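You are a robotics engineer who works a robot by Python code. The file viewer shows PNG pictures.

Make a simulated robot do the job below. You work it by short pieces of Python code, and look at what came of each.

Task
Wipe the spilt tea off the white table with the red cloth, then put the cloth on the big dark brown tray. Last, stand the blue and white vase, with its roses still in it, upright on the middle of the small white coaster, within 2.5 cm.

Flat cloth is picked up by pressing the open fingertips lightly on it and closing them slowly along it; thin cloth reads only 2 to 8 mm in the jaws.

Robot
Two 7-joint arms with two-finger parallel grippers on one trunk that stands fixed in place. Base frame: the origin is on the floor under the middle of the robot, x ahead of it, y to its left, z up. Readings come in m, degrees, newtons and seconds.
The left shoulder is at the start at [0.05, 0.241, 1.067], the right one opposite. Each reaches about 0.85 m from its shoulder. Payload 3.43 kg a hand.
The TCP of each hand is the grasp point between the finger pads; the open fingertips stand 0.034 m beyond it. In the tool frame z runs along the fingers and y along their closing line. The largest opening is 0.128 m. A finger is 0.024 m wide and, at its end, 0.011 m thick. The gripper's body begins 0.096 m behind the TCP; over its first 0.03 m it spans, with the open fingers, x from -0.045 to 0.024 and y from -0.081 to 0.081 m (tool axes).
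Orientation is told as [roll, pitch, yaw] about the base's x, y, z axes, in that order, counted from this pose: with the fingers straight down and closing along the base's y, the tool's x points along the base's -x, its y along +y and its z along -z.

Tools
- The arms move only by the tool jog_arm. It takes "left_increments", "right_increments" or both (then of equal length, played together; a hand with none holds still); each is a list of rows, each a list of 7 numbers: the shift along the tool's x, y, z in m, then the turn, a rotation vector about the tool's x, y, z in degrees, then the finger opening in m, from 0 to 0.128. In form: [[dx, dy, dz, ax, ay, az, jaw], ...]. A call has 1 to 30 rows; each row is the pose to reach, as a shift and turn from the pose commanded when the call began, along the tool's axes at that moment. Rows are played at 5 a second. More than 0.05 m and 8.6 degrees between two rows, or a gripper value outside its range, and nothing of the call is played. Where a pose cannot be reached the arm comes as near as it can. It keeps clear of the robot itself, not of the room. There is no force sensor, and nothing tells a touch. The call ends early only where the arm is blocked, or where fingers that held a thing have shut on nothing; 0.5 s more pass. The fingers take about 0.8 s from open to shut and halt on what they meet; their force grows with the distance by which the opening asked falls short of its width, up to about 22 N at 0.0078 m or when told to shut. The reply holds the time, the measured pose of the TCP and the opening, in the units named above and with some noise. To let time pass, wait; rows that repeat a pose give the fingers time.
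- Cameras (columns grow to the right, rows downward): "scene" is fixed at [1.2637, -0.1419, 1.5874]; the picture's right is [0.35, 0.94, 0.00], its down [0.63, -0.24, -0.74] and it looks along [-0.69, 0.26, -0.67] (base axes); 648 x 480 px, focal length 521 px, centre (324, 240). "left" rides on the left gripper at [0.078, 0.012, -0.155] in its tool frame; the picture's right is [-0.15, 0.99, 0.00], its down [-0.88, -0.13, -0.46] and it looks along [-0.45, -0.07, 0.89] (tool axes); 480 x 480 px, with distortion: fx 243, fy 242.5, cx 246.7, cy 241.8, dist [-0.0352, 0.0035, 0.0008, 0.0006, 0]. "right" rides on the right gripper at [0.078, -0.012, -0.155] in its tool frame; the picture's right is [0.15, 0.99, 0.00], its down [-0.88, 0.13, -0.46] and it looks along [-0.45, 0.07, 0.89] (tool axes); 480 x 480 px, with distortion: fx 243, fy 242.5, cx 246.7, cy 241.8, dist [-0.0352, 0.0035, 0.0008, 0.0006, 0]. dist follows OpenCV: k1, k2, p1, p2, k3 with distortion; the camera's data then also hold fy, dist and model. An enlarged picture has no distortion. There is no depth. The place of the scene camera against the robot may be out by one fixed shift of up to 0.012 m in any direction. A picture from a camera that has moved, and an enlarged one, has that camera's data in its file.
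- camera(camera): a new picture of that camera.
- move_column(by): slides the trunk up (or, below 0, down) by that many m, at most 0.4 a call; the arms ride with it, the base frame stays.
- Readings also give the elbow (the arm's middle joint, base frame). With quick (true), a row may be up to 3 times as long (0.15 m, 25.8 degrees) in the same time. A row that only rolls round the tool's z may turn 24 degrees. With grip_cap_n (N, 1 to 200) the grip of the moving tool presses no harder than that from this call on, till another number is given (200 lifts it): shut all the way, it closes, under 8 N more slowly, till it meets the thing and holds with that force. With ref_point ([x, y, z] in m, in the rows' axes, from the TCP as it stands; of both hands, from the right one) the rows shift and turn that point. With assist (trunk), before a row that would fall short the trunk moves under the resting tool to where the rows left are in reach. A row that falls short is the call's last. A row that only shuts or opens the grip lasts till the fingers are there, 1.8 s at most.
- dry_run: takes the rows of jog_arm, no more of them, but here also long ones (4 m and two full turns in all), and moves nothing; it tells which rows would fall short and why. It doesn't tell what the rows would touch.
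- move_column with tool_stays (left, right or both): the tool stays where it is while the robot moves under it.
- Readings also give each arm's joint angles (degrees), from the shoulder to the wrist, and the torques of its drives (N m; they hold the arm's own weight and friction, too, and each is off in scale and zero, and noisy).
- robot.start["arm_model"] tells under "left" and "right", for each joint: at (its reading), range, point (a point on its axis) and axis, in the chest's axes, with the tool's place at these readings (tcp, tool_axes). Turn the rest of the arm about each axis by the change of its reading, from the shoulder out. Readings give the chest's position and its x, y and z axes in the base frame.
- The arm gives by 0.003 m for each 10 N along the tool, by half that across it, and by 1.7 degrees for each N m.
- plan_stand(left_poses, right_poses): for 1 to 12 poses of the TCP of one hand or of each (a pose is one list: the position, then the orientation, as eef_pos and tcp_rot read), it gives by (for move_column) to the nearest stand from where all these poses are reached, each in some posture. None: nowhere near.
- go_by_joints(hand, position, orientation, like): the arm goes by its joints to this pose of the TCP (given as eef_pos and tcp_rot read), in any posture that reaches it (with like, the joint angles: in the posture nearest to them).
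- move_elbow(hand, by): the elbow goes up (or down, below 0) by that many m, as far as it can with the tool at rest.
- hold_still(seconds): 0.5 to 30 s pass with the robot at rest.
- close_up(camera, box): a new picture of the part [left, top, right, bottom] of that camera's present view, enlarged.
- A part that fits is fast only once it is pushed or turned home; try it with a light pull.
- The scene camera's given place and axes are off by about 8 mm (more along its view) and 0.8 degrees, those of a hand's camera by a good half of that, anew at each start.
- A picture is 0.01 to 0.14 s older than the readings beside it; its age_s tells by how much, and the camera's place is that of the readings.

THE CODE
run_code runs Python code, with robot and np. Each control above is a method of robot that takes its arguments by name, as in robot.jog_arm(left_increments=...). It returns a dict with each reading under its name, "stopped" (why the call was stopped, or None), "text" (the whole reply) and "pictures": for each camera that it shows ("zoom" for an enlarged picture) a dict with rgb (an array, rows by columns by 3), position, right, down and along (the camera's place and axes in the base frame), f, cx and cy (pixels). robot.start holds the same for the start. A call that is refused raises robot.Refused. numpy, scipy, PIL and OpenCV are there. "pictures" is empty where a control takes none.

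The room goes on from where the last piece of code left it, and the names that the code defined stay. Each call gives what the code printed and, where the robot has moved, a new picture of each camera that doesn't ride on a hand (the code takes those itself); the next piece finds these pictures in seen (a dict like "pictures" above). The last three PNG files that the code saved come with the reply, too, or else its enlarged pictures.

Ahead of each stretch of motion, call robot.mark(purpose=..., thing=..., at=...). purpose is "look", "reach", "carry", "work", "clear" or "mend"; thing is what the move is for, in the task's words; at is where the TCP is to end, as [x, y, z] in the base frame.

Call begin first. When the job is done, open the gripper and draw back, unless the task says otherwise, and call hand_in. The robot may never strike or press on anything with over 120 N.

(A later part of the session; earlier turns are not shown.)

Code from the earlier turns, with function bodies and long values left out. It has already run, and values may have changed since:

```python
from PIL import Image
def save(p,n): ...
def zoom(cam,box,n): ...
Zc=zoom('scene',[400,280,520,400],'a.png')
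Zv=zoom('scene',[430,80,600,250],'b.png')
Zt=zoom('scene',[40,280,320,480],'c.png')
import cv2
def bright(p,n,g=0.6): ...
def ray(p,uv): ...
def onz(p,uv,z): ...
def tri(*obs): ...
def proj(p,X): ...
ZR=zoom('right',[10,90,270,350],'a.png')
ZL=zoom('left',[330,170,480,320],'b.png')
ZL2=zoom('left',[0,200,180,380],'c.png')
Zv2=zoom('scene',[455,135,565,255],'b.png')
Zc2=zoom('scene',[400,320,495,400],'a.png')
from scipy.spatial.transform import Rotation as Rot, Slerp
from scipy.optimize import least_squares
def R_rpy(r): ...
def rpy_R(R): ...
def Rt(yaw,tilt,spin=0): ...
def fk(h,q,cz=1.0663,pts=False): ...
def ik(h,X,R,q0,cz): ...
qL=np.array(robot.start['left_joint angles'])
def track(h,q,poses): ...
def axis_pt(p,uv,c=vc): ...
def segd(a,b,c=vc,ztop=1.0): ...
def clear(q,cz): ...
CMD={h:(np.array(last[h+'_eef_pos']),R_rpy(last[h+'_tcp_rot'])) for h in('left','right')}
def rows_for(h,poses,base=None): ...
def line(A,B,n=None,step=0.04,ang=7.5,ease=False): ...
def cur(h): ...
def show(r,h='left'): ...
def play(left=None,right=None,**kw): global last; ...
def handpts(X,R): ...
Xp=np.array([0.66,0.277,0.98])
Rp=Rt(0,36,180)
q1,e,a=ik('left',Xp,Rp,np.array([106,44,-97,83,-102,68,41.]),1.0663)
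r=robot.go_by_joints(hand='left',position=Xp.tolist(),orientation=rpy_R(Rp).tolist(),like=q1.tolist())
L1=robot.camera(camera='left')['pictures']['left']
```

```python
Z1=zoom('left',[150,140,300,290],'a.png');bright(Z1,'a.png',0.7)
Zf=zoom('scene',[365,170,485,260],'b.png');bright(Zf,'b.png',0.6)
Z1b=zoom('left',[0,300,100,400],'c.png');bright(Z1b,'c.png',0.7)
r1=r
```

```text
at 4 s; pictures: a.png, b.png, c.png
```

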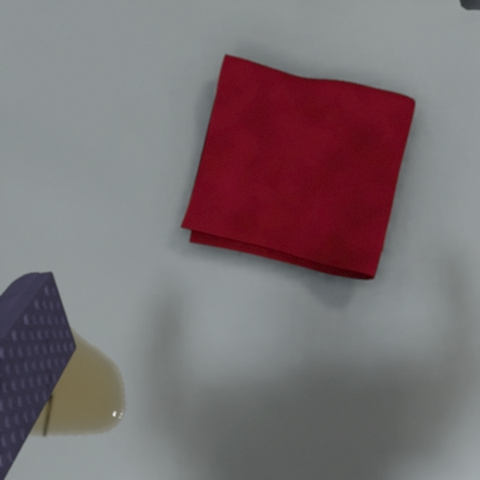

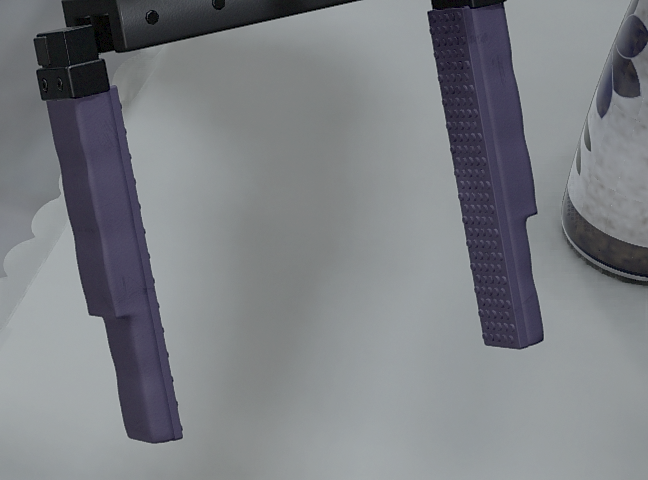

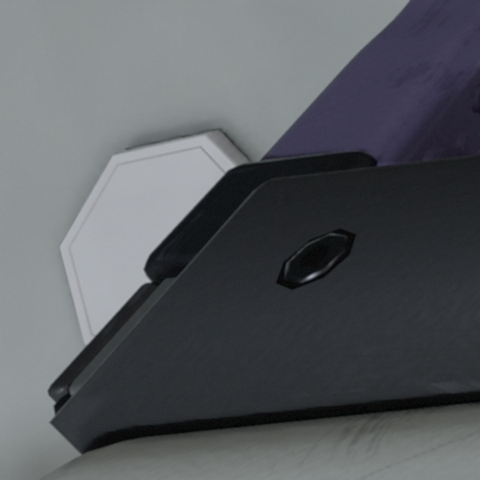

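```python
for nme,a,b in [('top corner',(444,109),(181,227)),('low corner',(420,101),(190,241)),('far left',(512,370),(225,55)),('raised',(112,81),(373,277)),('far right',(153,385),(414,100))]:
    print(nme,tri((Zc2,a),(Z1,b)))
print('spill',tri((Zc,(392,57)),(Z1,(45,435))))
X=np.array(r1['left_eef_pos']);R=R_rpy(r1['left_tcp_rot'])
for s in(-1,1):
    for x in(-.012,.012):
        for y in(.064,.075):
            P=X+R@[x,s*y,.034];print(s,x,y,proj(Zf,P).round(1),proj(L1,P).round(1),proj(Z1,P).round(1))
for uv in [(387,361),(450,362),(504,394),(511,433),(461,453),(396,435),(361,393)]: print(uv,onz(Zv2,uv,0.741),proj(Z1b,onz(Zv2,uv,0.741)))
```

```text
top corner (array([0.763 , 0.358 , 0.7341]), [0.0014, 0.0014])
low corner (array([0.7552, 0.3544, 0.7305]), [0.0014, 0.0014])
far left (array([0.8599, 0.3209, 0.7394]), [0.0019, 0.0019])
raised (array([0.718 , 0.2547, 0.7416]), [0.0005, 0.0005])
far right (array([0.8203, 0.217 , 0.7299]), [0.0009, 0.0009])
spill (array([0.6564, 0.453 , 0.7172]), [0.0011, 0.0011])
-1 -0.012 0.064 [483.7 335. ] [175.4 244.5] [ 83.9 335. ]
-1 -0.012 0.075 [511.  327.8] [163.5 246.1] [ 45.9 340.1]
-1 0.012 0.064 [521.  339.4] [167.5 219.7] [ 58.6 256. ]
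-1 0.012 0.075 [548.8 332. ] [155.  221.5] [ 18.7 261.7]
1 -0.012 0.064 [153.1 422.2] [321.2 225.1] [545.7 273.4]
1 -0.012 0.075 [123.6 430. ] [334.2 223.4] [587.2 267.8]
1 0.012 0.064 [183.5 429.1] [320.8 198. ] [544.9 187.4]
1 0.012 0.075 [153.3 437.1] [334.6 196.2] [588.8 181.2]
(387, 361) [0.5189 0.6768 0.741 ] [210.0251 321.213 ]
(450, 362) [0.5336 0.7129 0.741 ] [125.1958 290.5207]
(504, 394) [0.5701 0.7245 0.741 ] [100.753  196.9786]
(511, 433) [0.6004 0.7052 0.741 ] [147.4651 113.5205]
(461, 453) [0.6043 0.6658 0.741 ] [238.6818  93.0235]
(396, 435) [0.5775 0.6396 0.741 ] [299.7995 155.1887]
(361, 393) [0.5384 0.6432 0.741 ] [290.879  260.1435]
at 4 s; pictures: none, as the robot has not moved
```

```python
robot.mark(purpose='reach',thing='red cloth',at=[0.77,0.288,0.76])
r=robot.move_column(by=-0.11);last=r
for h in CMD: CMD[h]=(CMD[h][0]+[0,0,-0.11],CMD[h][1])
show(r);show(r,'right');r2=r
L2=robot.camera(camera='left')['pictures']['left'];save(L2,'a.png')
Z2=zoom('left',[150,100,320,270],'b.png');bright(Z2,'b.png',0.7)
Z2b=zoom('left',[60,190,190,320],'c.png');bright(Z2b,'c.png',0.7)
```

```text
t 6.2 stopped None 
 pos [0.6585, 0.277, 0.8712] cmd [0.66  0.277 0.87 ] rot [0.4, 35.8, -179.8] cmd [  0.  36. 180.] w 0.128 
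 q [105.4, 44.8, -94.2, 82.6, -102.5, 69.8, 40.7] tq [15.0, -1.1, 4.59, -0.56, -0.67, -0.44, -0.02] elbow [0.2739, 0.4444, 1.015] chest [-0.0006, -0.0006, 0.9563]
t 6.2 stopped None 
 pos [0.4396, 0.0009, 0.8934] cmd [0.4407 0.0026 0.893 ] rot [0.0, 0.0, 0.1] cmd [0. 0. 0.] w 0.1281 
 q [102.6, 8.5, -74.5, 80.7, -79.9, 108.8, -104.4] tq [13.59, 0.54, 5.9, -0.67, 0.24, -0.16, -0.09] elbow [0.3514, -0.267, 1.0298] chest [-0.0006, -0.0006, 0.9563]
at 6 s; pictures: scene, a.png, b.png, c.png
```

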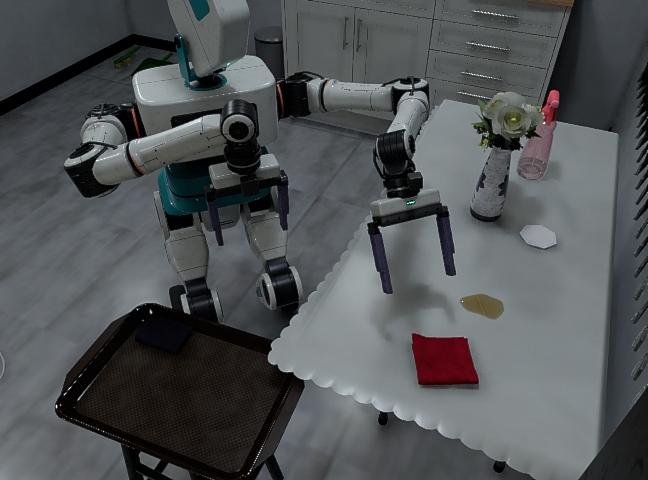

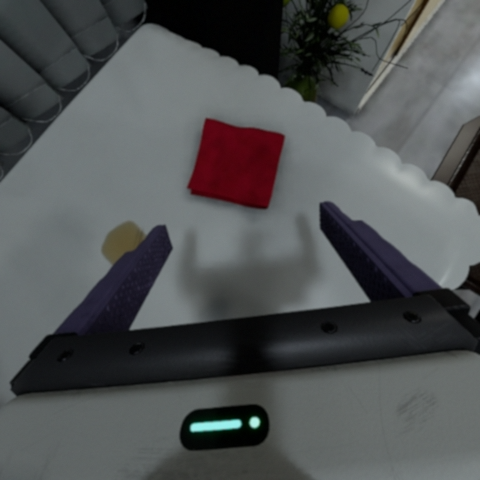

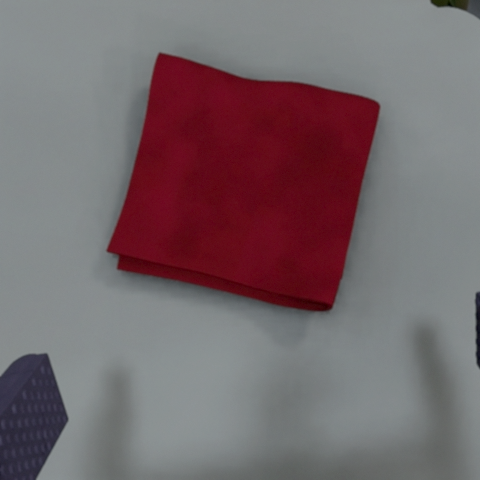

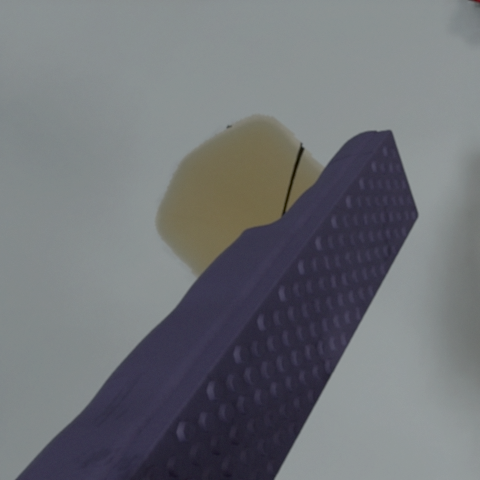

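```python
Zf2=zoom('scene',[365,225,473,305],'a.png');bright(Zf2,'a.png',0.6)
Z2c=zoom('left',[290,180,370,260],'b.png');bright(Z2c,'b.png',0.6)
Z2d=zoom('left',[130,200,210,280],'c.png');bright(Z2d,'c.png',0.6)
X=np.array(r2['left_eef_pos']);R=R_rpy(r2['left_tcp_rot'])
for s in(-1,1):
    for x in(-.012,.012):
        P=X+R@[x,s*.064,.034];print(s,x,proj(Zf2,P).round(1),proj(Z2c,P).round(1),proj(Z2d,P).round(1))
print(R.T@(Z2c['position']-X),R.T@Z2c['along'],R.T@Z2c['right'])
```

```text
-1 -0.012 [477.5 290.5] [-665.2  398.1] [287.7 278.4]
-1 0.012 [515.  300.7] [-711.7  251. ] [241.2 131.2]
1 -0.012 [130.6 389.7] [198.3 283.3] [1152.2  163.5]
1 0.012 [161.4 402.5] [197.6 123.3] [1151.5    3.3]
[ 0.0795  0.0118 -0.1555] [-0.4506 -0.0682  0.8901] [-0.1471  0.9891  0.0013]
at 6 s; pictures: a.png, b.png, c.png
```

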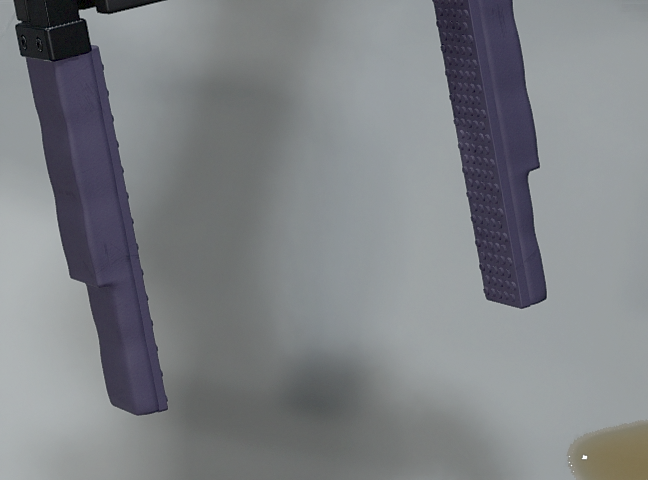

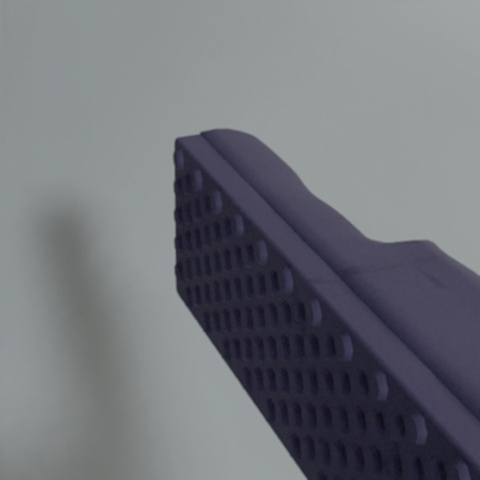

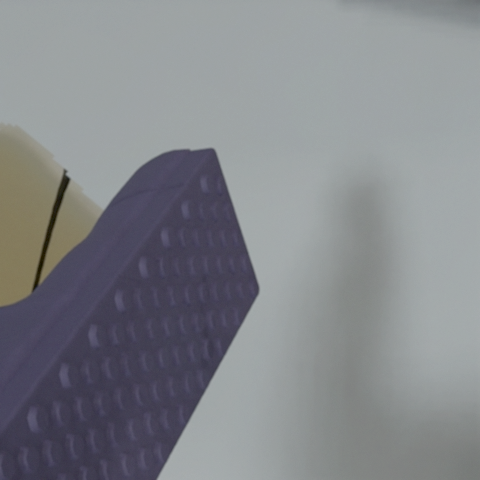

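```python
def adj(p,e):
    C=np.array([p['right'],p['down'],p['along']]).T
    U,_,Vt=np.linalg.svd(C);C=U@Vt
    C2=C@Rot.from_rotvec(e[3:]).as_matrix();q=dict(p)
    q['position']=p['position']+C@e[:3];q['right'],q['down'],q['along']=C2.T;return q
def tip(r,s,x): return np.array(r['left_eef_pos'])+R_rpy(r['left_tcp_rot'])@[x,s*.064,.034]
Ctool=np.array([[-0.1472,0.9891,0],[-0.8795,-0.1311,-0.4575],[-0.4525,-0.067,0.8892]]).T
def tipc(p,s,x):
    C=np.array([p['right'],p['down'],p['along']]).T
    return p['position']+C@Ctool.T@(np.array([x,s*.064,.034])-[0.078,0.012,-0.155])
w=.0115
known=[('s',Zf,(486,345),tip(r1,-1,-w),3),('s',Zf,(521,349),tip(r1,-1,w),3),('s',Zf,(182,438),tip(r1,1,w),3),
('s',Zf2,(486,298),tip(r2,-1,-w),3),('s',Zf2,(522,308),tip(r2,-1,w),3),('s',Zf2,(167,409),tip(r2,1,w),3),
('l',Z2c,(177,139),tipc(Z2c,1,w),4),('l',Z2c,(177,290),tipc(Z2c,1,-w),4),('l',Z2d,(214,149),tipc(Z2d,-1,w),4),('l',Z2d,(259,290),tipc(Z2d,-1,-w),4)]
pts={'top':[('s',Zc2,(444,109)),('l',Z1,(181,227)),('l',Z2,(107,251))],
'low':[('s',Zc2,(420,101)),('l',Z1,(190,241)),('l',Z2,(117,268))],
'farleft':[('s',Zc2,(512,370)),('l',Z1,(225,55)),('l',Z2,(159,53))],
'raised':[('s',Zc2,(111,82)),('l',Z1,(374,277)),('l',Z2,(332,308))],
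'co1':[('s',Zv2,(511,433)),('l',Z1b,(112,157))],'co2':[('s',Zv2,(461,453)),('l',Z1b,(205,135))],'co3':[('s',Zv2,(504,394)),('l',Z1b,(61,247))],
'vase':[('s',Zv,(241,372)),('l',ZL,(145,168))],
'b1':[('s',Zt,(315,188)),('r',ZR,(249,207)),('l',ZL2,(187,238))],
'b2':[('s',Zt,(221,155)),('r',ZR,(172,137)),('l',ZL2,(86,197))],
'tr':[('s',Zt,(84,318)),('r',ZR,(81,222)),('l',ZL2,(49,283))]}
sig={'vase':8,'b1':4,'b2':4,'tr':6,'raised':4}
def bundle():
    names=list(pts);x0=np.r_[np.zeros(18),np.concatenate([tri(*[(p,uv) for c,p,uv in pts[k]])[0] for k in names])]
    def f(x):
        E={'s':x[:6],'l':x[6:12],'r':x[12:18]};res=[x[:3]/.008,x[3:6]/np.radians(.6),x[6:9]/.003,x[9:12]/np.radians(.4),x[12:15]/.003,x[15:18]/np.radians(.4)]
        for c,p,uv,P,s in known:res.append((proj(adj(p,E[c]),P)-uv)/s)
        for i,k in enumerate(names):
            for c,p,uv in pts[k]:res.append((proj(adj(p,E[c]),x[18+3*i:21+3*i])-uv)/sig.get(k,2))
        return np.concatenate(res)
    s=least_squares(f,x0,x_scale=0.01);cov=np.linalg.inv(s.jac.T@s.jac);sd=np.sqrt(np.diag(cov))
    print('cost',s.cost,len(s.fun)-len(x0))
    E={'s':s.x[:6],'l':s.x[6:12],'r':s.x[12:18]}
    for k in E:print(k,E[k][:3],np.degrees(E[k][3:]))
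    for i,k in enumerate(names):print(k,s.x[18+3*i:21+3*i],sd[18+3*i:21+3*i])
    return E
E=bundle()
```

```text
cost 7.993302675974084 45
s [ 0.0023  0.0016 -0.0062] [ 0.261  -0.2693 -0.0595]
l [ 0.0001 -0.0017  0.001 ] [0.4683 0.6859 0.0878]
r [-0.0002 -0.0002 -0.    ] [ 0.036  -0.0174  0.0234]
top [0.7653 0.3511 0.7442] [0.0009 0.0009 0.0016]
low [0.7575 0.3476 0.7407] [0.0009 0.0009 0.0016]
farleft [0.8612 0.3151 0.748 ] [0.0011 0.0009 0.0016]
raised [0.7205 0.2493 0.7507] [0.0012 0.0011 0.0023]
co1 [0.5917 0.7109 0.738 ] [0.0022 0.0049 0.0045]
co2 [0.5959 0.6711 0.7385] [0.0021 0.0043 0.0044]
co3 [0.5595 0.7323 0.7369] [0.0026 0.0055 0.005 ]
vase [0.425  0.6237 0.7372] [0.0054 0.0061 0.0086]
b1 [ 0.5436 -0.2057  0.674 ] [0.0035 0.0036 0.0048]
b2 [ 0.4754 -0.2833  0.6756] [0.0035 0.004  0.0049]
tr [ 0.5953 -0.4127  0.66  ] [0.0048 0.0055 0.0066]
at 6 s; pictures: none, as the robot has not moved
```

```python
A=lambda p,c='l':adj(p,E[c])
print(onz(A(Z2),(379,104),0.745))
Rg=Rt(-15,40,180)
LOW=np.array([-.012,0,.034])
def at_low(P,R): return np.array(P)-R@LOW
cc=np.array([0.788,0.283])
Xg=at_low([*cc,0.744],Rg);print(Xg)
from scipy.interpolate import CubicSpline
def bez(P,s):
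    P=[np.array(p,float) for p in P]
    while len(P)>1:P=[a+(b-a)*s for a,b in zip(P,P[1:])]
    return P[0]
def curve(A_,ctrl,B,n,rfrac=1.0,jfrac=1.0):
    sl=Slerp([0,1],Rot.from_matrix([A_[1],B[1]]));out=[]
    for s in np.linspace(0,1,n+1)[1:]:
        s=min(1,0.5*s+0.5*(3*s*s-2*s**3))
        out.append((bez([A_[0],*ctrl,B[0]],s),sl(min(1,s/rfrac)).as_matrix(),A_[2]+(B[2]-A_[2])*min(1,s/jfrac)))
    return out
p=curve(cur('left'),[Xg+[0,0,0.07]],(Xg,Rg,0.07),10,0.8,0.8)
print(robot.dry_run(left_increments=rows_for('left',p+[(Xg-[0,0,0.012],Rg,0.07)]))['text'])
```

```text
[0.8186 0.2132 0.745 ]
[0.7758 0.2863 0.7778]
every row is in reach
at 6 s; pictures: scene
```

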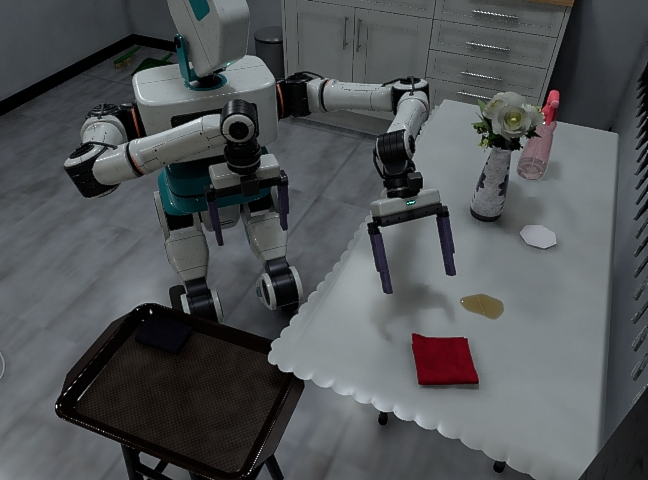

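```python
robot.mark(purpose='reach',thing='red cloth',at=(Xg-[0,0,0.006]).tolist())
r=play(left=p);r3=r
L3=robot.camera(camera='left')['pictures']['left'];bright(L3,'a.png',0.7)
Z3=zoom('left',[140,140,360,330],'b.png');bright(Z3,'b.png',0.6)
Zs3=zoom('scene',[400,320,495,400],'c.png');bright(Zs3,'c.png',0.6)
```

```text
t 8.6 stopped None 
 pos [0.7752, 0.2866, 0.7769] cmd [0.7758 0.2863 0.7778] rot [0.1, 40.0, 164.9] cmd [ -0.  40. 165.] w 0.0702 
 q [89.1, 28.6, -86.9, 41.2, -90.4, 51.2, -3.2] tq [18.86, 0.45, 3.25, 0.61, -0.03, -0.55, -0.02] elbow [0.332, 0.3696, 0.9512] chest [-0.0006, -0.0006, 0.9563]
at 9 s; pictures: scene, a.png, b.png, c.png
```

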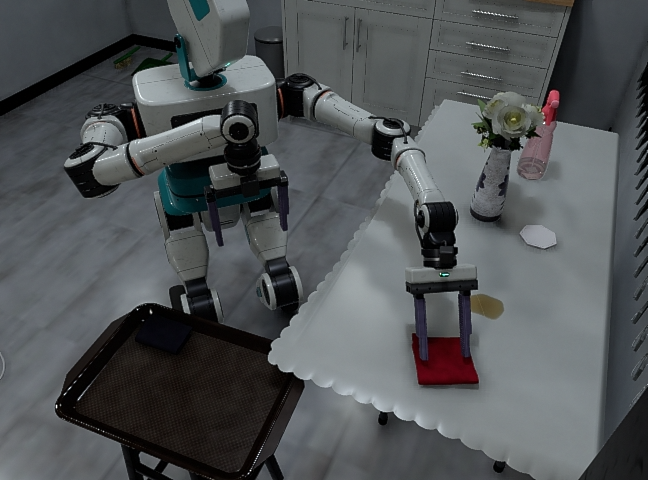

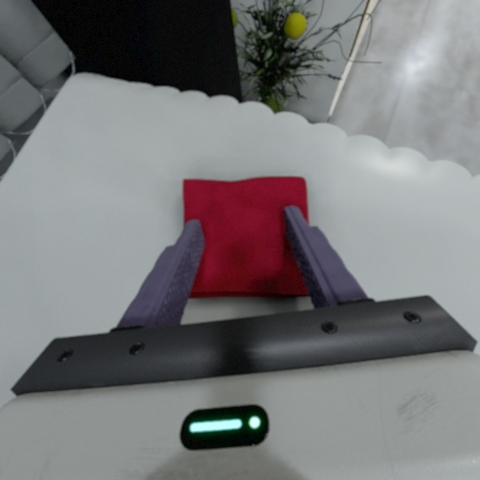

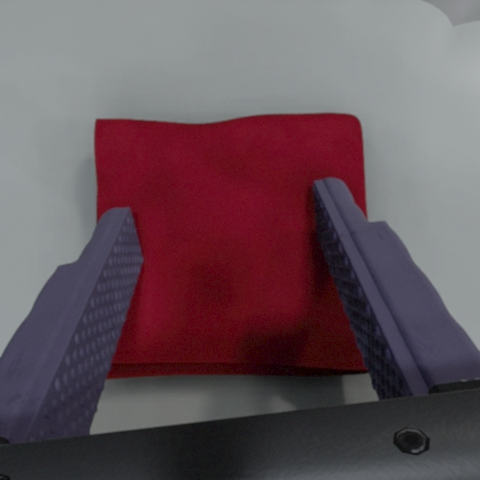

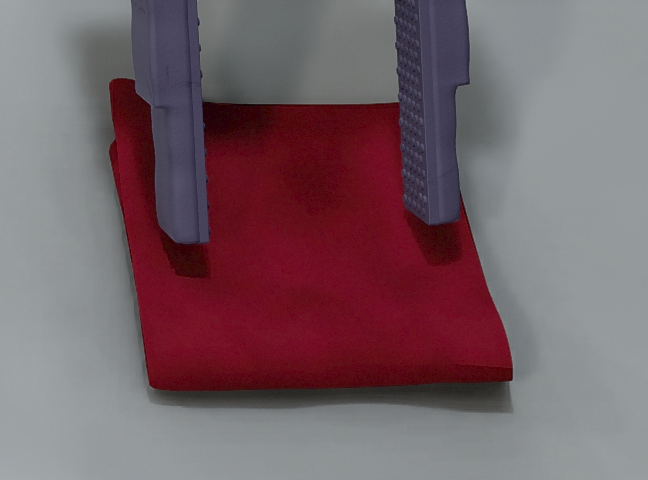

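```python
def jac(q,cz):
    X,R=fk('left',q,cz);J=np.zeros((3,7))
    for i in range(7):
        d=np.array(q,float);d[i]+=0.01;J[:,i]=(fk('left',d,cz)[0]-X)/np.radians(0.01)
    return J
print('Jz',jac(r3['left_joint angles'],0.9563)[2])
r=play(left=line(cur('left'),(Xg-[0,0,0.006],Rg,0.07),n=2));r4=r
Zs=zoom('scene',[400,320,495,400],'c.png');bright(Zs,'c.png',0.6)
```

```text
Jz [ 0.7254  0.0007  0.3072  0.0202  0.0068 -0.1515  0.    ]
t 9.7 stopped None 
 pos [0.7751, 0.2866, 0.7722] cmd [0.7758 0.2863 0.7718] rot [0.1, 40.0, 165.0] cmd [ -0.  40. 165.] w 0.0701 
 q [88.6, 28.6, -87.0, 41.3, -90.5, 50.6, -3.1] tq [17.14, 0.44, 2.98, 0.7, -0.02, -0.32, -0.01] elbow [0.3338, 0.3723, 0.9511] chest [-0.0008, -0.0006, 0.9563]
at 10 s; pictures: scene, c.png
```

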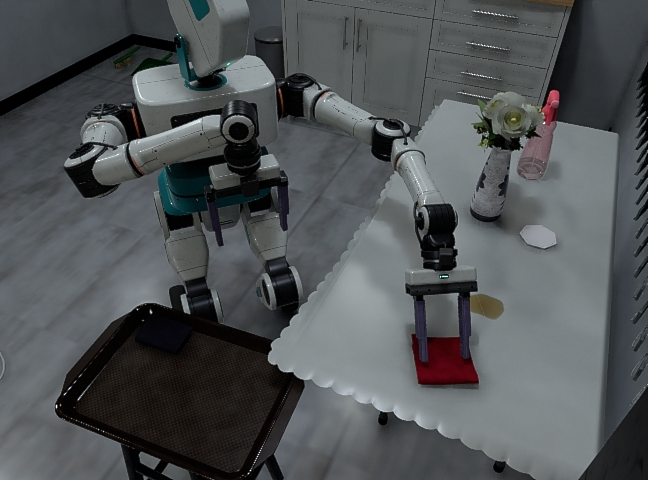

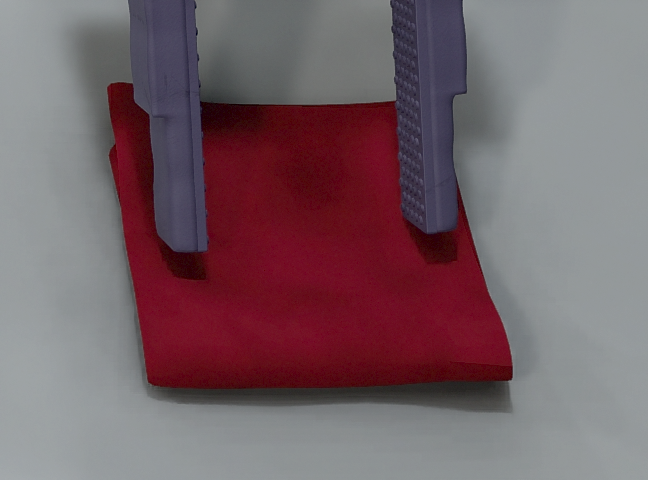

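```python
Xc=Xg-[0,0,0.008]
p=[(Xc,Rg,0.07)]+[(Xc,Rg,j) for j in np.linspace(0.07,0,15)[1:]]
r=play(left=p);r5=r
Z=zoom('left',[140,140,360,330],'b.png');bright(Z,'b.png',0.6)
Zs=zoom('scene',[400,320,495,400],'c.png');bright(Zs,'c.png',0.6)
```

```text
t 14.5 stopped None 
 pos [0.7759, 0.2854, 0.7718] cmd [0.7758 0.2863 0.7698] rot [0.1, 40.2, 165.0] cmd [ -0.  40. 165.] w 0.015 
 q [88.4, 28.5, -86.8, 41.0, -90.4, 50.5, -3.4] tq [15.37, -0.3, 2.35, 0.25, -0.01, 0.01, -0.06] elbow [0.3336, 0.368, 0.9497] chest [-0.001, -0.0007, 0.9563]
at 15 s; pictures: scene, b.png, c.png
```

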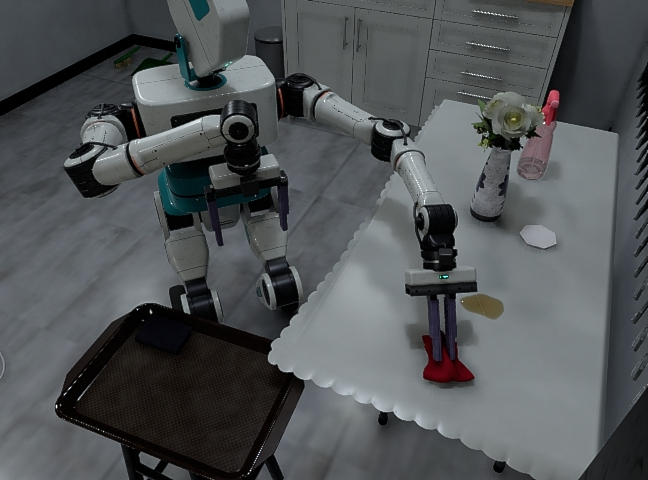

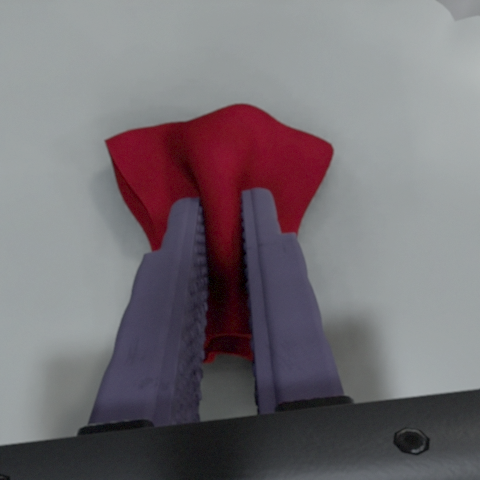

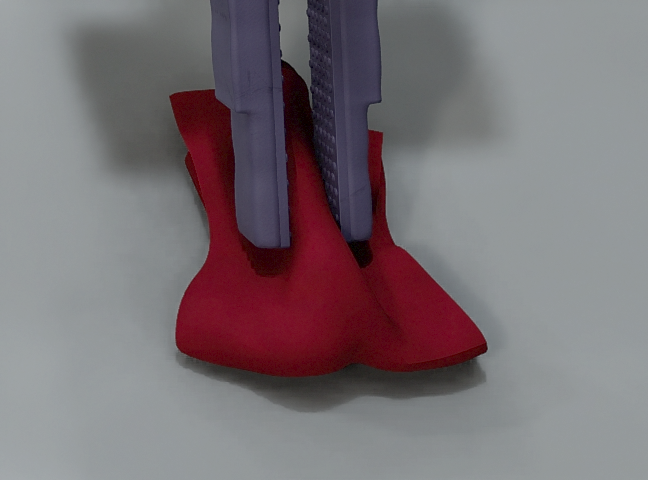

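```python
ZT=0.735
def topview(p,c,cen,half=0.1,z=ZT,N=600):
    q=A(p,c);g=np.linspace(half,-half,N);XX,YY=np.meshgrid(cen[0]+g,cen[1]+g,indexing='ij')
    d=np.stack([XX,YY,np.full_like(XX,z)],-1).reshape(-1,3)
    uv=proj(q,d).astype(np.float32)
    im=cv2.remap(p['rgb'],uv[0].reshape(N,N),uv[1].reshape(N,N),cv2.INTER_LINEAR)
    im=(255*(im/255.)**0.65).astype(np.uint8).copy()
    for k in np.arange(-2,2,0.02):
        i=int(round((cen[0]+half-k)/(2*half)*(N-1)));j=int(round((cen[1]+half-k)/(2*half)*(N-1)))
        if 0<=i<N:cv2.line(im,(0,i),(12,i),(0,0,255),1);cv2.putText(im,'%.2f'%k,(14,i+4),0,0.4,(0,0,255))
        if 0<=j<N:cv2.line(im,(j,0),(j,12),(0,0,255),1);cv2.putText(im,'%.2f'%k,(j-14,24),0,0.4,(0,0,255))
    return im
im=Zc['rgb'].astype(int);m=(im[...,0]-im[...,2]>8)&(im[...,1]>40)
m[190:]=0;vs,us=np.nonzero(m)
SP=np.array([onz(A(Zc,'s'),uv,ZT)[:2] for uv in zip(us[::7],vs[::7])])
yaw=35;ex=np.array([np.cos(np.radians(yaw)),np.sin(np.radians(yaw))]);ey=np.array([-ex[1],ex[0]])
print(SP.mean(0),(SP@ex).min(),(SP@ex).max(),(SP@ey).min(),(SP@ey).max(),cc@ex,cc@ey)
Image.fromarray(topview(Zc,'s',SP.mean(0))).save('a.png')
Rw=Rt(yaw,40,180);q=np.array(r5['left_joint angles'])
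for a_ in ((SP@ex).min(),(SP@ex).mean(),(SP@ex).max()):
    for b_ in ((SP@ey).min()-0.02,(SP@ey).max()+0.015):
        X=at_low([*(a_*ex+b_*ey),0.738],Rw);qq,e,_=ik('left',X,Rw,q,0.9563);print(X,qq.round(0),round(e,4),clear(qq,0.9563),fk('left',qq,0.9563,True)[2][3])
```

```text
[0.6968 0.4346] 0.7724558179840096 0.8613272233803598 -0.0753100791439851 -0.009451111001629526 0.8078139423870715 -0.22015820331083966
[0.6771 0.3577 0.7718] [  90.   41.  -91.   77. -128.   77.   76.] 0.0 {'up': np.float64(0.233), 'fore': np.float64(0.233), 'hand': np.float64(0.274)} [0.2972 0.4292 0.9577]
[0.6192 0.4403 0.7718] [  88.   58.  -88.   90. -129.   76.   72.] 0.0 {'up': np.float64(0.237), 'fore': np.float64(0.206), 'hand': np.float64(0.174)} [0.2295 0.4946 0.9503]
[0.716  0.385  0.7718] [  92.   36.  -94.   62. -124.   70.   68.] 0.0 {'up': np.float64(0.244), 'fore': np.float64(0.241), 'hand': np.float64(0.273)} [0.312  0.4079 0.9632]
[0.6582 0.4676 0.7718] [  89.   54.  -90.   77. -126.   70.   65.] 0.0 {'up': np.float64(0.229), 'fore': np.float64(0.193), 'hand': np.float64(0.172)} [0.2497 0.4791 0.9543]
[0.7499 0.4087 0.7718] [  93.   29.  -98.   44. -117.   63.   58.] 0.0 {'up': np.float64(0.265), 'fore': np.float64(0.26), 'hand': np.float64(0.278)} [0.33   0.3754 0.9661]
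[0.692  0.4913 0.7718] [  91.   48.  -93.   62. -121.   64.   57.] 0.0 {'up': np.float64(0.227), 'fore': np.float64(0.188), 'hand': np.float64(0.181)} [0.272  0.4585 0.9592]
at 15 s; pictures: a.png
```

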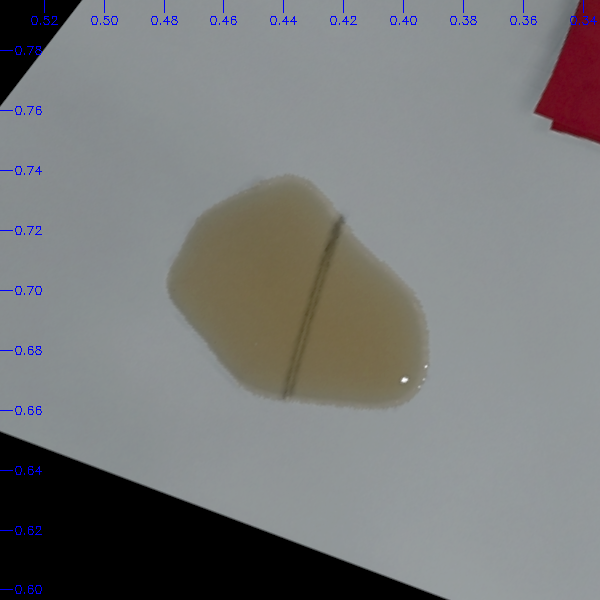

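```python
def W(a,b,z=0.737): return at_low([*(a*ex+b*ey),z],Rw)
X1=W(0.835,-0.12)
robot.mark(purpose='carry',thing='red cloth',at=X1.tolist())
p=curve(cur('left'),[CMD['left'][0]+[0,0,0.035],X1+[0.02,-0.03,0.025]],(X1,Rw,0.0),10)
r=play(left=p);r6=r
Z=zoom('left',[100,140,360,330],'b.png');bright(Z,'b.png',0.6)
Zs=zoom('scene',[410,275,530,375],'c.png');bright(Zs,'c.png',0.6)
```

```text
t 17.0 stopped None 
 pos [0.7429, 0.3743, 0.7738] cmd [0.7424 0.3734 0.7708] rot [0.8, 40.3, -144.8] cmd [   0.   40. -145.] w 0.011 
 q [94.3, 29.2, -100.9, 50.5, -117.3, 64.4, 65.2] tq [15.14, 0.51, 2.5, -1.38, -0.11, 0.39, -0.03] elbow [0.3309, 0.3778, 0.9746] chest [-0.001, -0.0009, 0.9564]
at 17 s; pictures: scene, b.png, c.png
```

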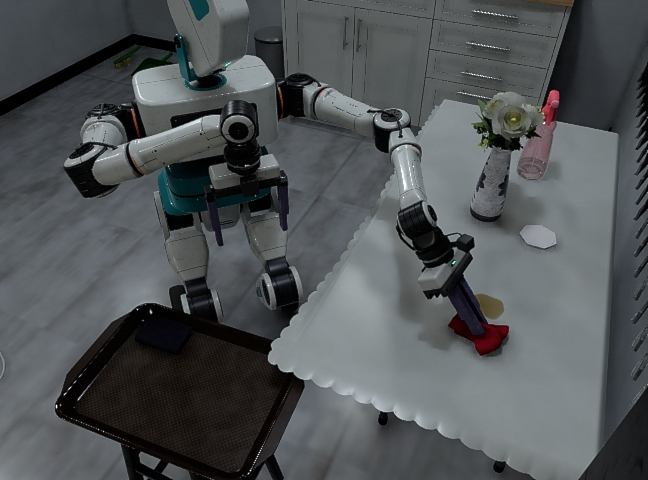

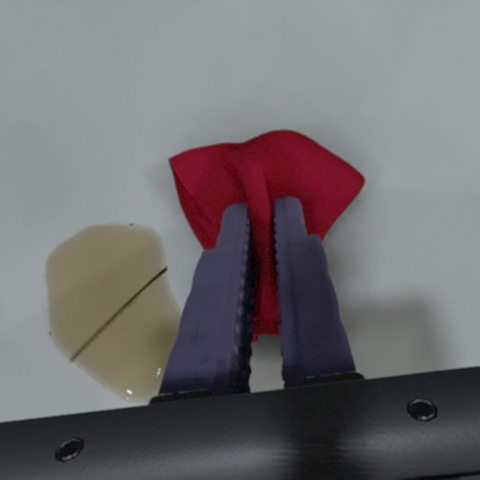

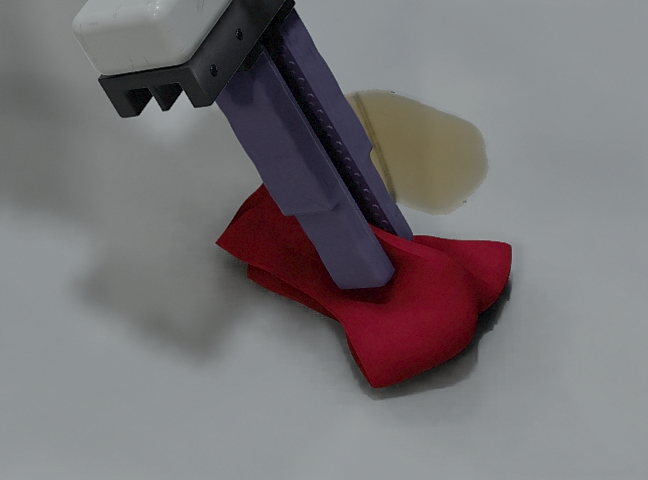

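```python
zw=0.7375
ab=[(0.836,b) for b in np.linspace(-0.12,-0.005,10)[1:]]+[(0.815+0.021*np.cos(t),-0.005+0.018*np.sin(t)) for t in np.linspace(0,np.pi,6)[1:]]+[(0.794,b) for b in np.linspace(-0.005,-0.115,10)[1:]]
p=[(W(a,b,zw),Rw,0.0) for a,b in ab]
robot.mark(purpose='work',thing='spilt tea',at=p[-1][0].tolist())
r=play(left=p);r7=r
Z=zoom('left',[100,110,360,330],'b.png');bright(Z,'b.png',0.6)
Zs=zoom('scene',[410,265,530,365],'c.png');bright(Zs,'c.png',0.6)
```

```text
t 21.9 stopped None 
 pos [0.7048, 0.3555, 0.7736] cmd [0.706  0.354  0.7713] rot [-0.4, 40.4, -144.7] cmd [   0.   40. -145.] w 0.011 
 q [96.8, 34.7, -103.3, 66.6, -120.3, 70.1, 75.5] tq [14.96, -1.23, 4.0, -0.13, -0.09, -0.48, 0.01] elbow [0.3181, 0.4016, 0.9815] chest [-0.0009, -0.0007, 0.9565]
at 22 s; pictures: scene, b.png, c.png
```

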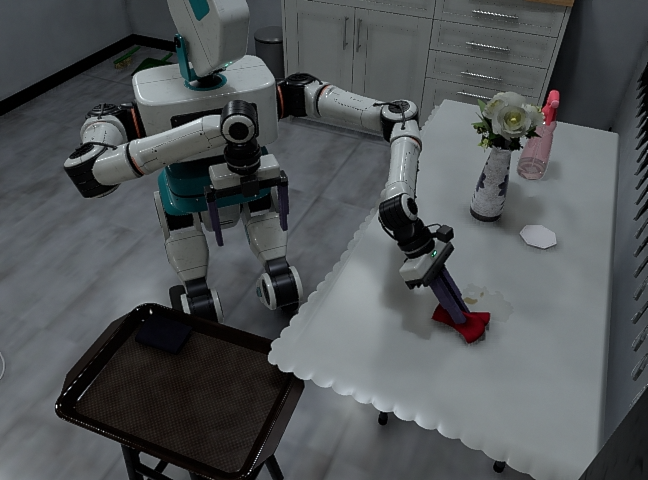

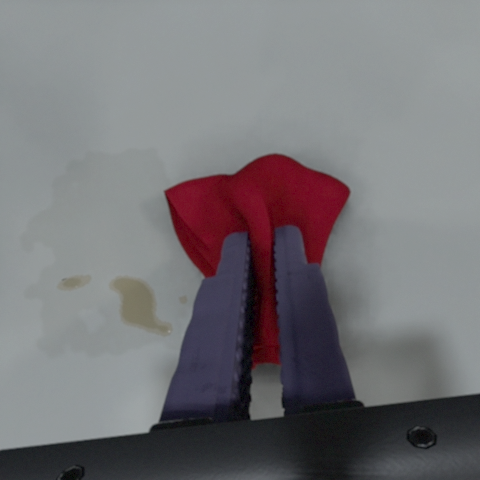

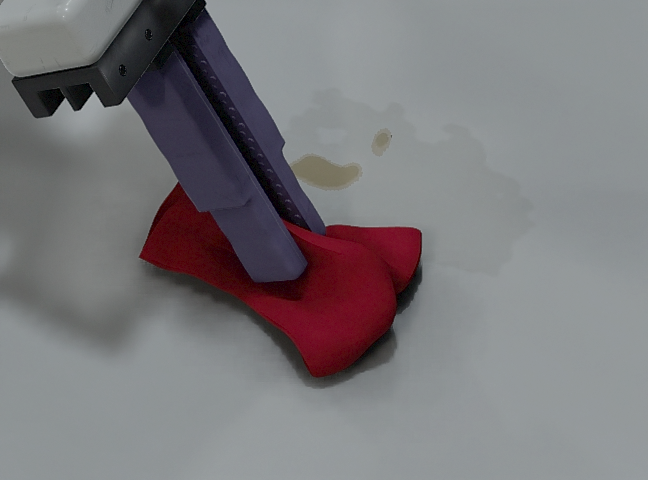

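```python
def abview(p,c,N=640,a0=0.90,b0=0.06,span=0.2,gain=3.0):
    q=A(p,c);aa,bb=np.meshgrid(np.linspace(a0,a0-span,N),np.linspace(b0,b0-span,N),indexing='ij')
    xy=aa[...,None]*ex+bb[...,None]*ey
    uv=proj(q,np.c_[xy.reshape(-1,2),np.full(N*N,ZT)]).astype(np.float32)
    im=cv2.remap(p['rgb'],uv[0].reshape(N,N),uv[1].reshape(N,N),cv2.INTER_LINEAR).astype(float)
    med=np.median(im.reshape(-1,3),0);im=np.clip((im-med)*gain+150,0,255).astype(np.uint8).copy()
    for k in np.arange(0,span,0.02):
        i=int(k/span*N);cv2.line(im,(0,i),(12,i),(0,0,255),1);cv2.putText(im,'%.2f'%(a0-k),(14,i+4),0,0.4,(0,0,255))
        cv2.line(im,(i,0),(i,12),(0,0,255),1);cv2.putText(im,'%.2f'%(b0-k),(i-14,24),0,0.4,(0,0,255))
    return im
Image.fromarray(np.hstack([abview(Z,'l'),abview(Zs,'s')])).save('a.png')
```

```text
at 22 s; pictures: a.png
```

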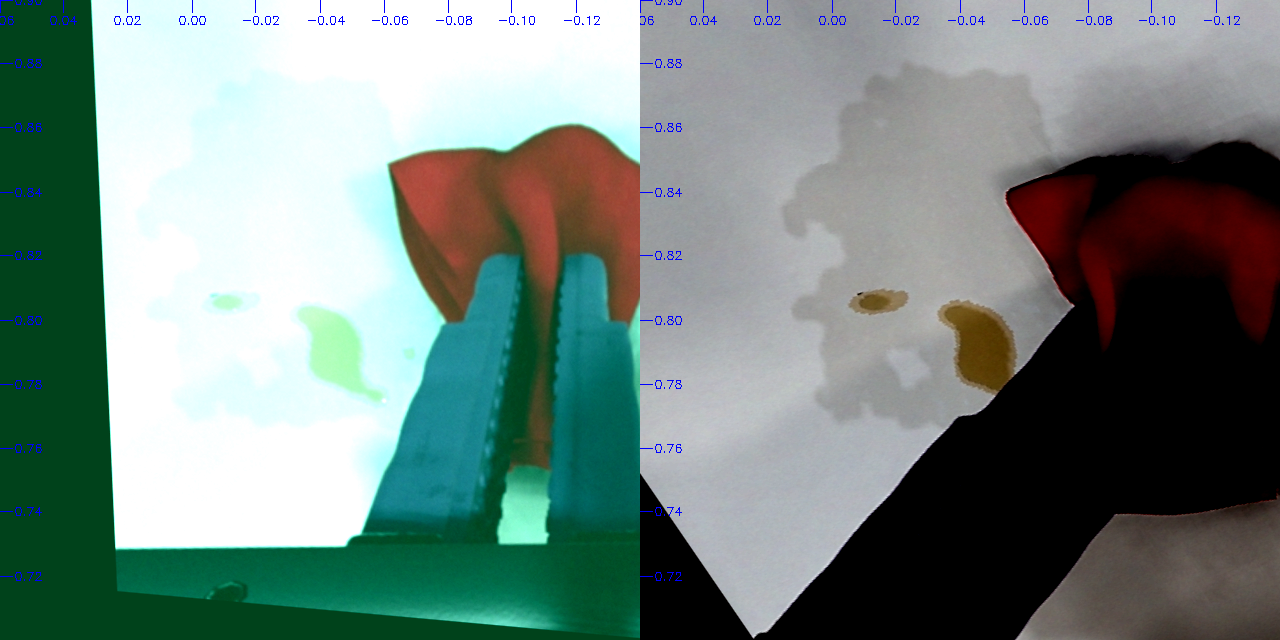

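```python
ab=[(0.785,-0.106),(0.778,-0.096)]+[(0.776,b) for b in np.linspace(-0.085,-0.005,10)]+[(0.790-0.014*np.cos(t),-0.005+0.013*np.sin(t)) for t in np.linspace(0,np.pi,6)[1:]]+[(0.804,b) for b in np.linspace(-0.005,-0.118,13)[1:]]
p=[(W(a,b,zw),Rw,0.0) for a,b in ab]
robot.mark(purpose='work',thing='spilt tea',at=p[-1][0].tolist())
r=play(left=p);r8=r
Z=zoom('left',[100,110,360,330],'b.png');bright(Z,'b.png',0.6)
Zs=zoom('scene',[410,265,530,365],'c.png');bright(Zs,'c.png',0.6)
Image.fromarray(np.hstack([abview(Z,'l',gain=1.5),abview(Zs,'s')])).save('a.png')
```

```text
t 28.0 stopped None 
 pos [0.7153, 0.3588, 0.7734] cmd [0.7159 0.3572 0.7713] rot [-0.4, 40.4, -144.7] cmd [   0.   40. -145.] w 0.011 
 q [96.8, 32.9, -104.1, 62.5, -118.9, 68.4, 73.6] tq [14.43, -1.26, 3.65, 0.23, 0.17, -0.51, 0.05] elbow [0.3198, 0.3904, 0.9832] chest [-0.001, -0.0008, 0.9563]
at 28 s; pictures: scene, b.png, c.png, a.png
```

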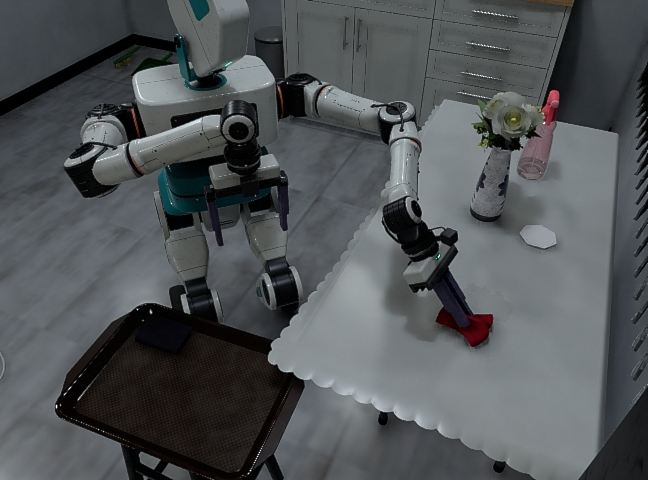

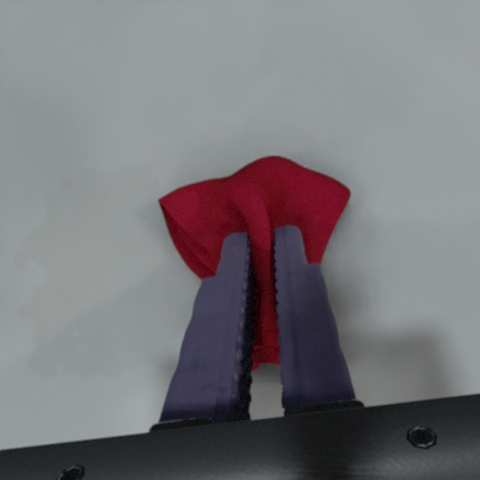

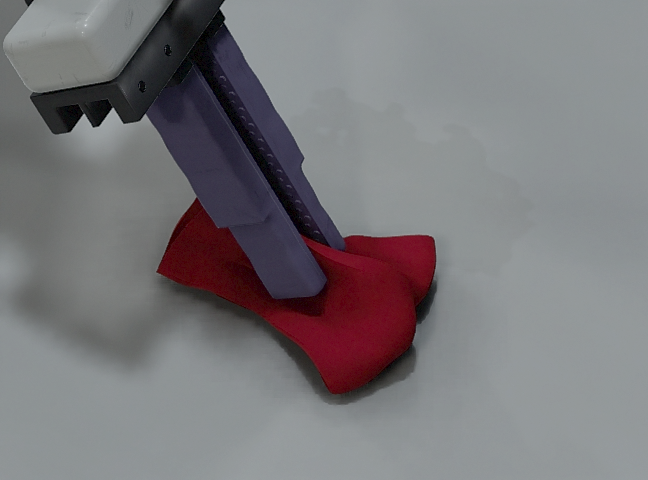

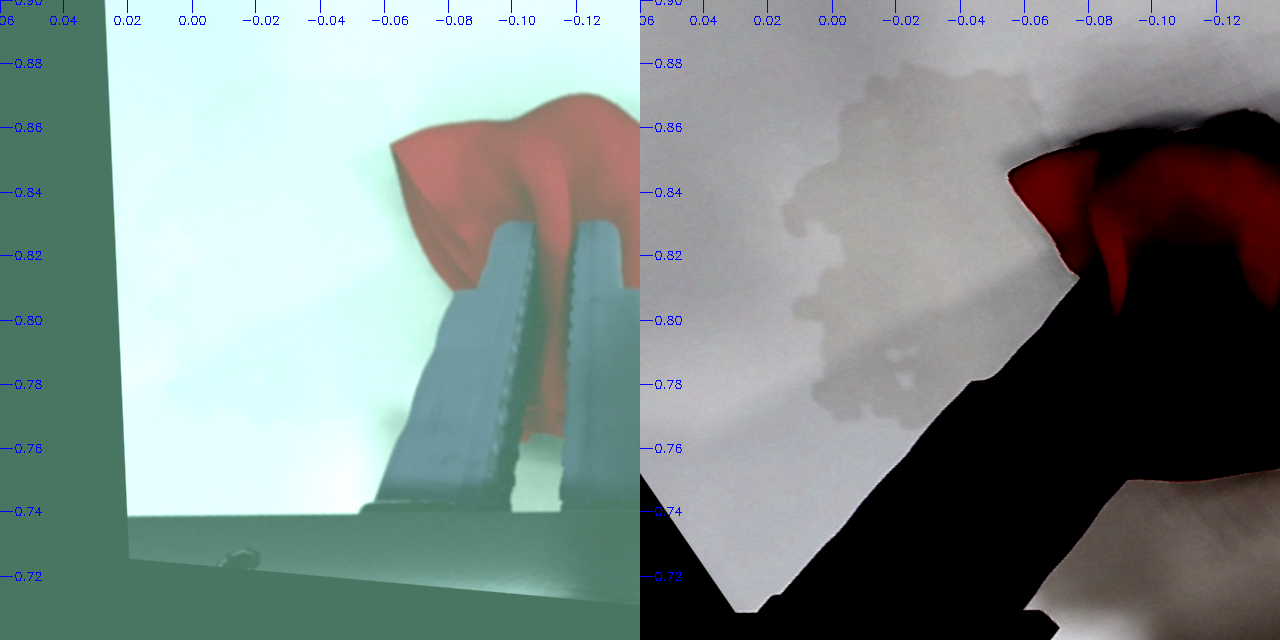

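```python
TC=np.array([onz(A(Zt,'s'),uv,0.661) for uv in [(80,320),(250,95),(590,212),(455,468)]]);print(TC,TC.mean(0))
Rtr=Rt(-36,40,180);Xtr=at_low([0.635,-0.20,0.69],Rtr)
Xm=np.array([0.70,0.20,0.865]);Rm=Rt(5,40,180)
pa=curve(cur('left'),[CMD['left'][0]+[0,0,0.085]],(Xm,Rm,0.0),12)
pra=line(cur('right'),([0.36,-0.38,0.893],CMD['right'][1],0.128),n=12,ease=True)
pb=curve(pa[-1],[[0.68,-0.05,0.865],Xtr+[0,0,0.14]],(Xtr,Rtr,0.0),16)
print([round(float(np.linalg.norm(a[0]-b[0])),3) for a,b in zip(pb,pb[1:])],[x[0].round(3).tolist() for x in pb])
print(robot.dry_run(left_increments=rows_for('left',pa+pb+[(Xtr-[0,0,0.03],Rtr,0)]),right_increments=rows_for('right',pra+[pra[-1]]*17))['text'])
```

```text
[[ 0.5981 -0.4142  0.661 ]
 [ 0.3968 -0.2515  0.661 ]
 [ 0.6468  0.0229  0.661 ]
 [ 0.8314 -0.1463  0.661 ]] [ 0.6183 -0.1973  0.661 ]
[0.034, 0.038, 0.041, 0.041, 0.041, 0.038, 0.035, 0.031, 0.028, 0.025, 0.022, 0.021, 0.019, 0.018, 0.015] [[0.698, 0.173, 0.865], [0.694, 0.139, 0.865], [0.69, 0.101, 0.865], [0.684, 0.061, 0.864], [0.678, 0.02, 0.862], [0.67, -0.019, 0.859], [0.663, -0.057, 0.854], [0.655, -0.09, 0.847], [0.647, -0.119, 0.837], [0.641, -0.143, 0.825], [0.635, -0.162, 0.81], [0.631, -0.175, 0.793], [0.628, -0.184, 0.775], [0.626, -0.19, 0.756], [0.625, -0.192, 0.739], [0.625, -0.193, 0.724]]
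every row is in reach
at 28 s; pictures: scene
```

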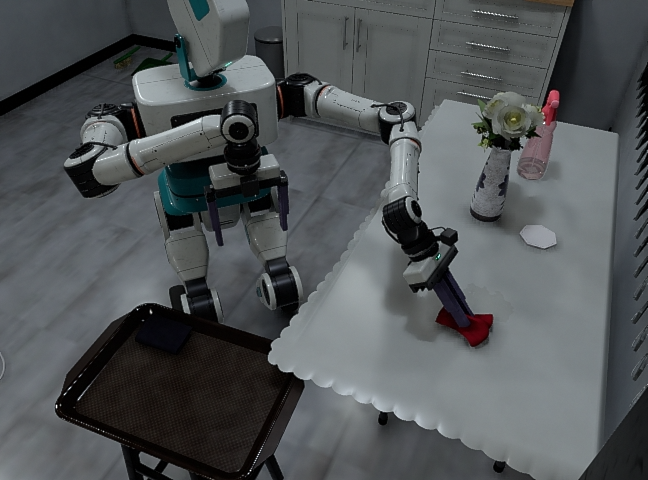

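```python
robot.mark(purpose='carry',thing='red cloth',at=(Xtr-[0,0,0.02]).tolist())
r=play(left=pa,right=pra);r9=r
Zs=zoom('scene',[400,260,560,390],'c.png');bright(Zs,'c.png',0.6)
Image.fromarray(abview(Zs,'s',a0=0.94,b0=0.06,span=0.28)).save('a.png')
R9=robot.camera(camera='right')['pictures']['right'];L9=robot.camera(camera='left')['pictures']['left']
bright({'rgb':np.hstack([L9['rgb'],R9['rgb']])},'b.png',0.7)
```

```text
t 30.8 stopped None 
 pos [0.7001, 0.2001, 0.8645] cmd [0.7   0.2   0.865] rot [0.0, 39.9, -174.9] cmd [   0.   40. -175.] w 0.011 
 q [104.0, 30.4, -96.6, 74.6, -109.9, 68.3, 54.2] tq [17.59, -0.32, 4.92, -0.59, -0.7, -0.46, -0.18] elbow [0.3188, 0.3804, 1.023] chest [-0.0005, -0.0005, 0.9564]
t 30.8 stopped None 
 pos [0.3584, -0.3826, 0.8917] cmd [ 0.36  -0.38   0.893] rot [0.1, 0.0, 0.1] cmd [0. 0. 0.] w 0.1281 
 q [113.3, 75.9, -83.3, 110.6, -73.1, 115.0, -141.2] tq [7.7, -4.07, 5.75, -1.25, 0.24, 0.02, -0.09] elbow [0.1341, -0.5407, 0.9952] chest [-0.0005, -0.0005, 0.9564]
at 31 s; pictures: scene, c.png, a.png, b.png
```

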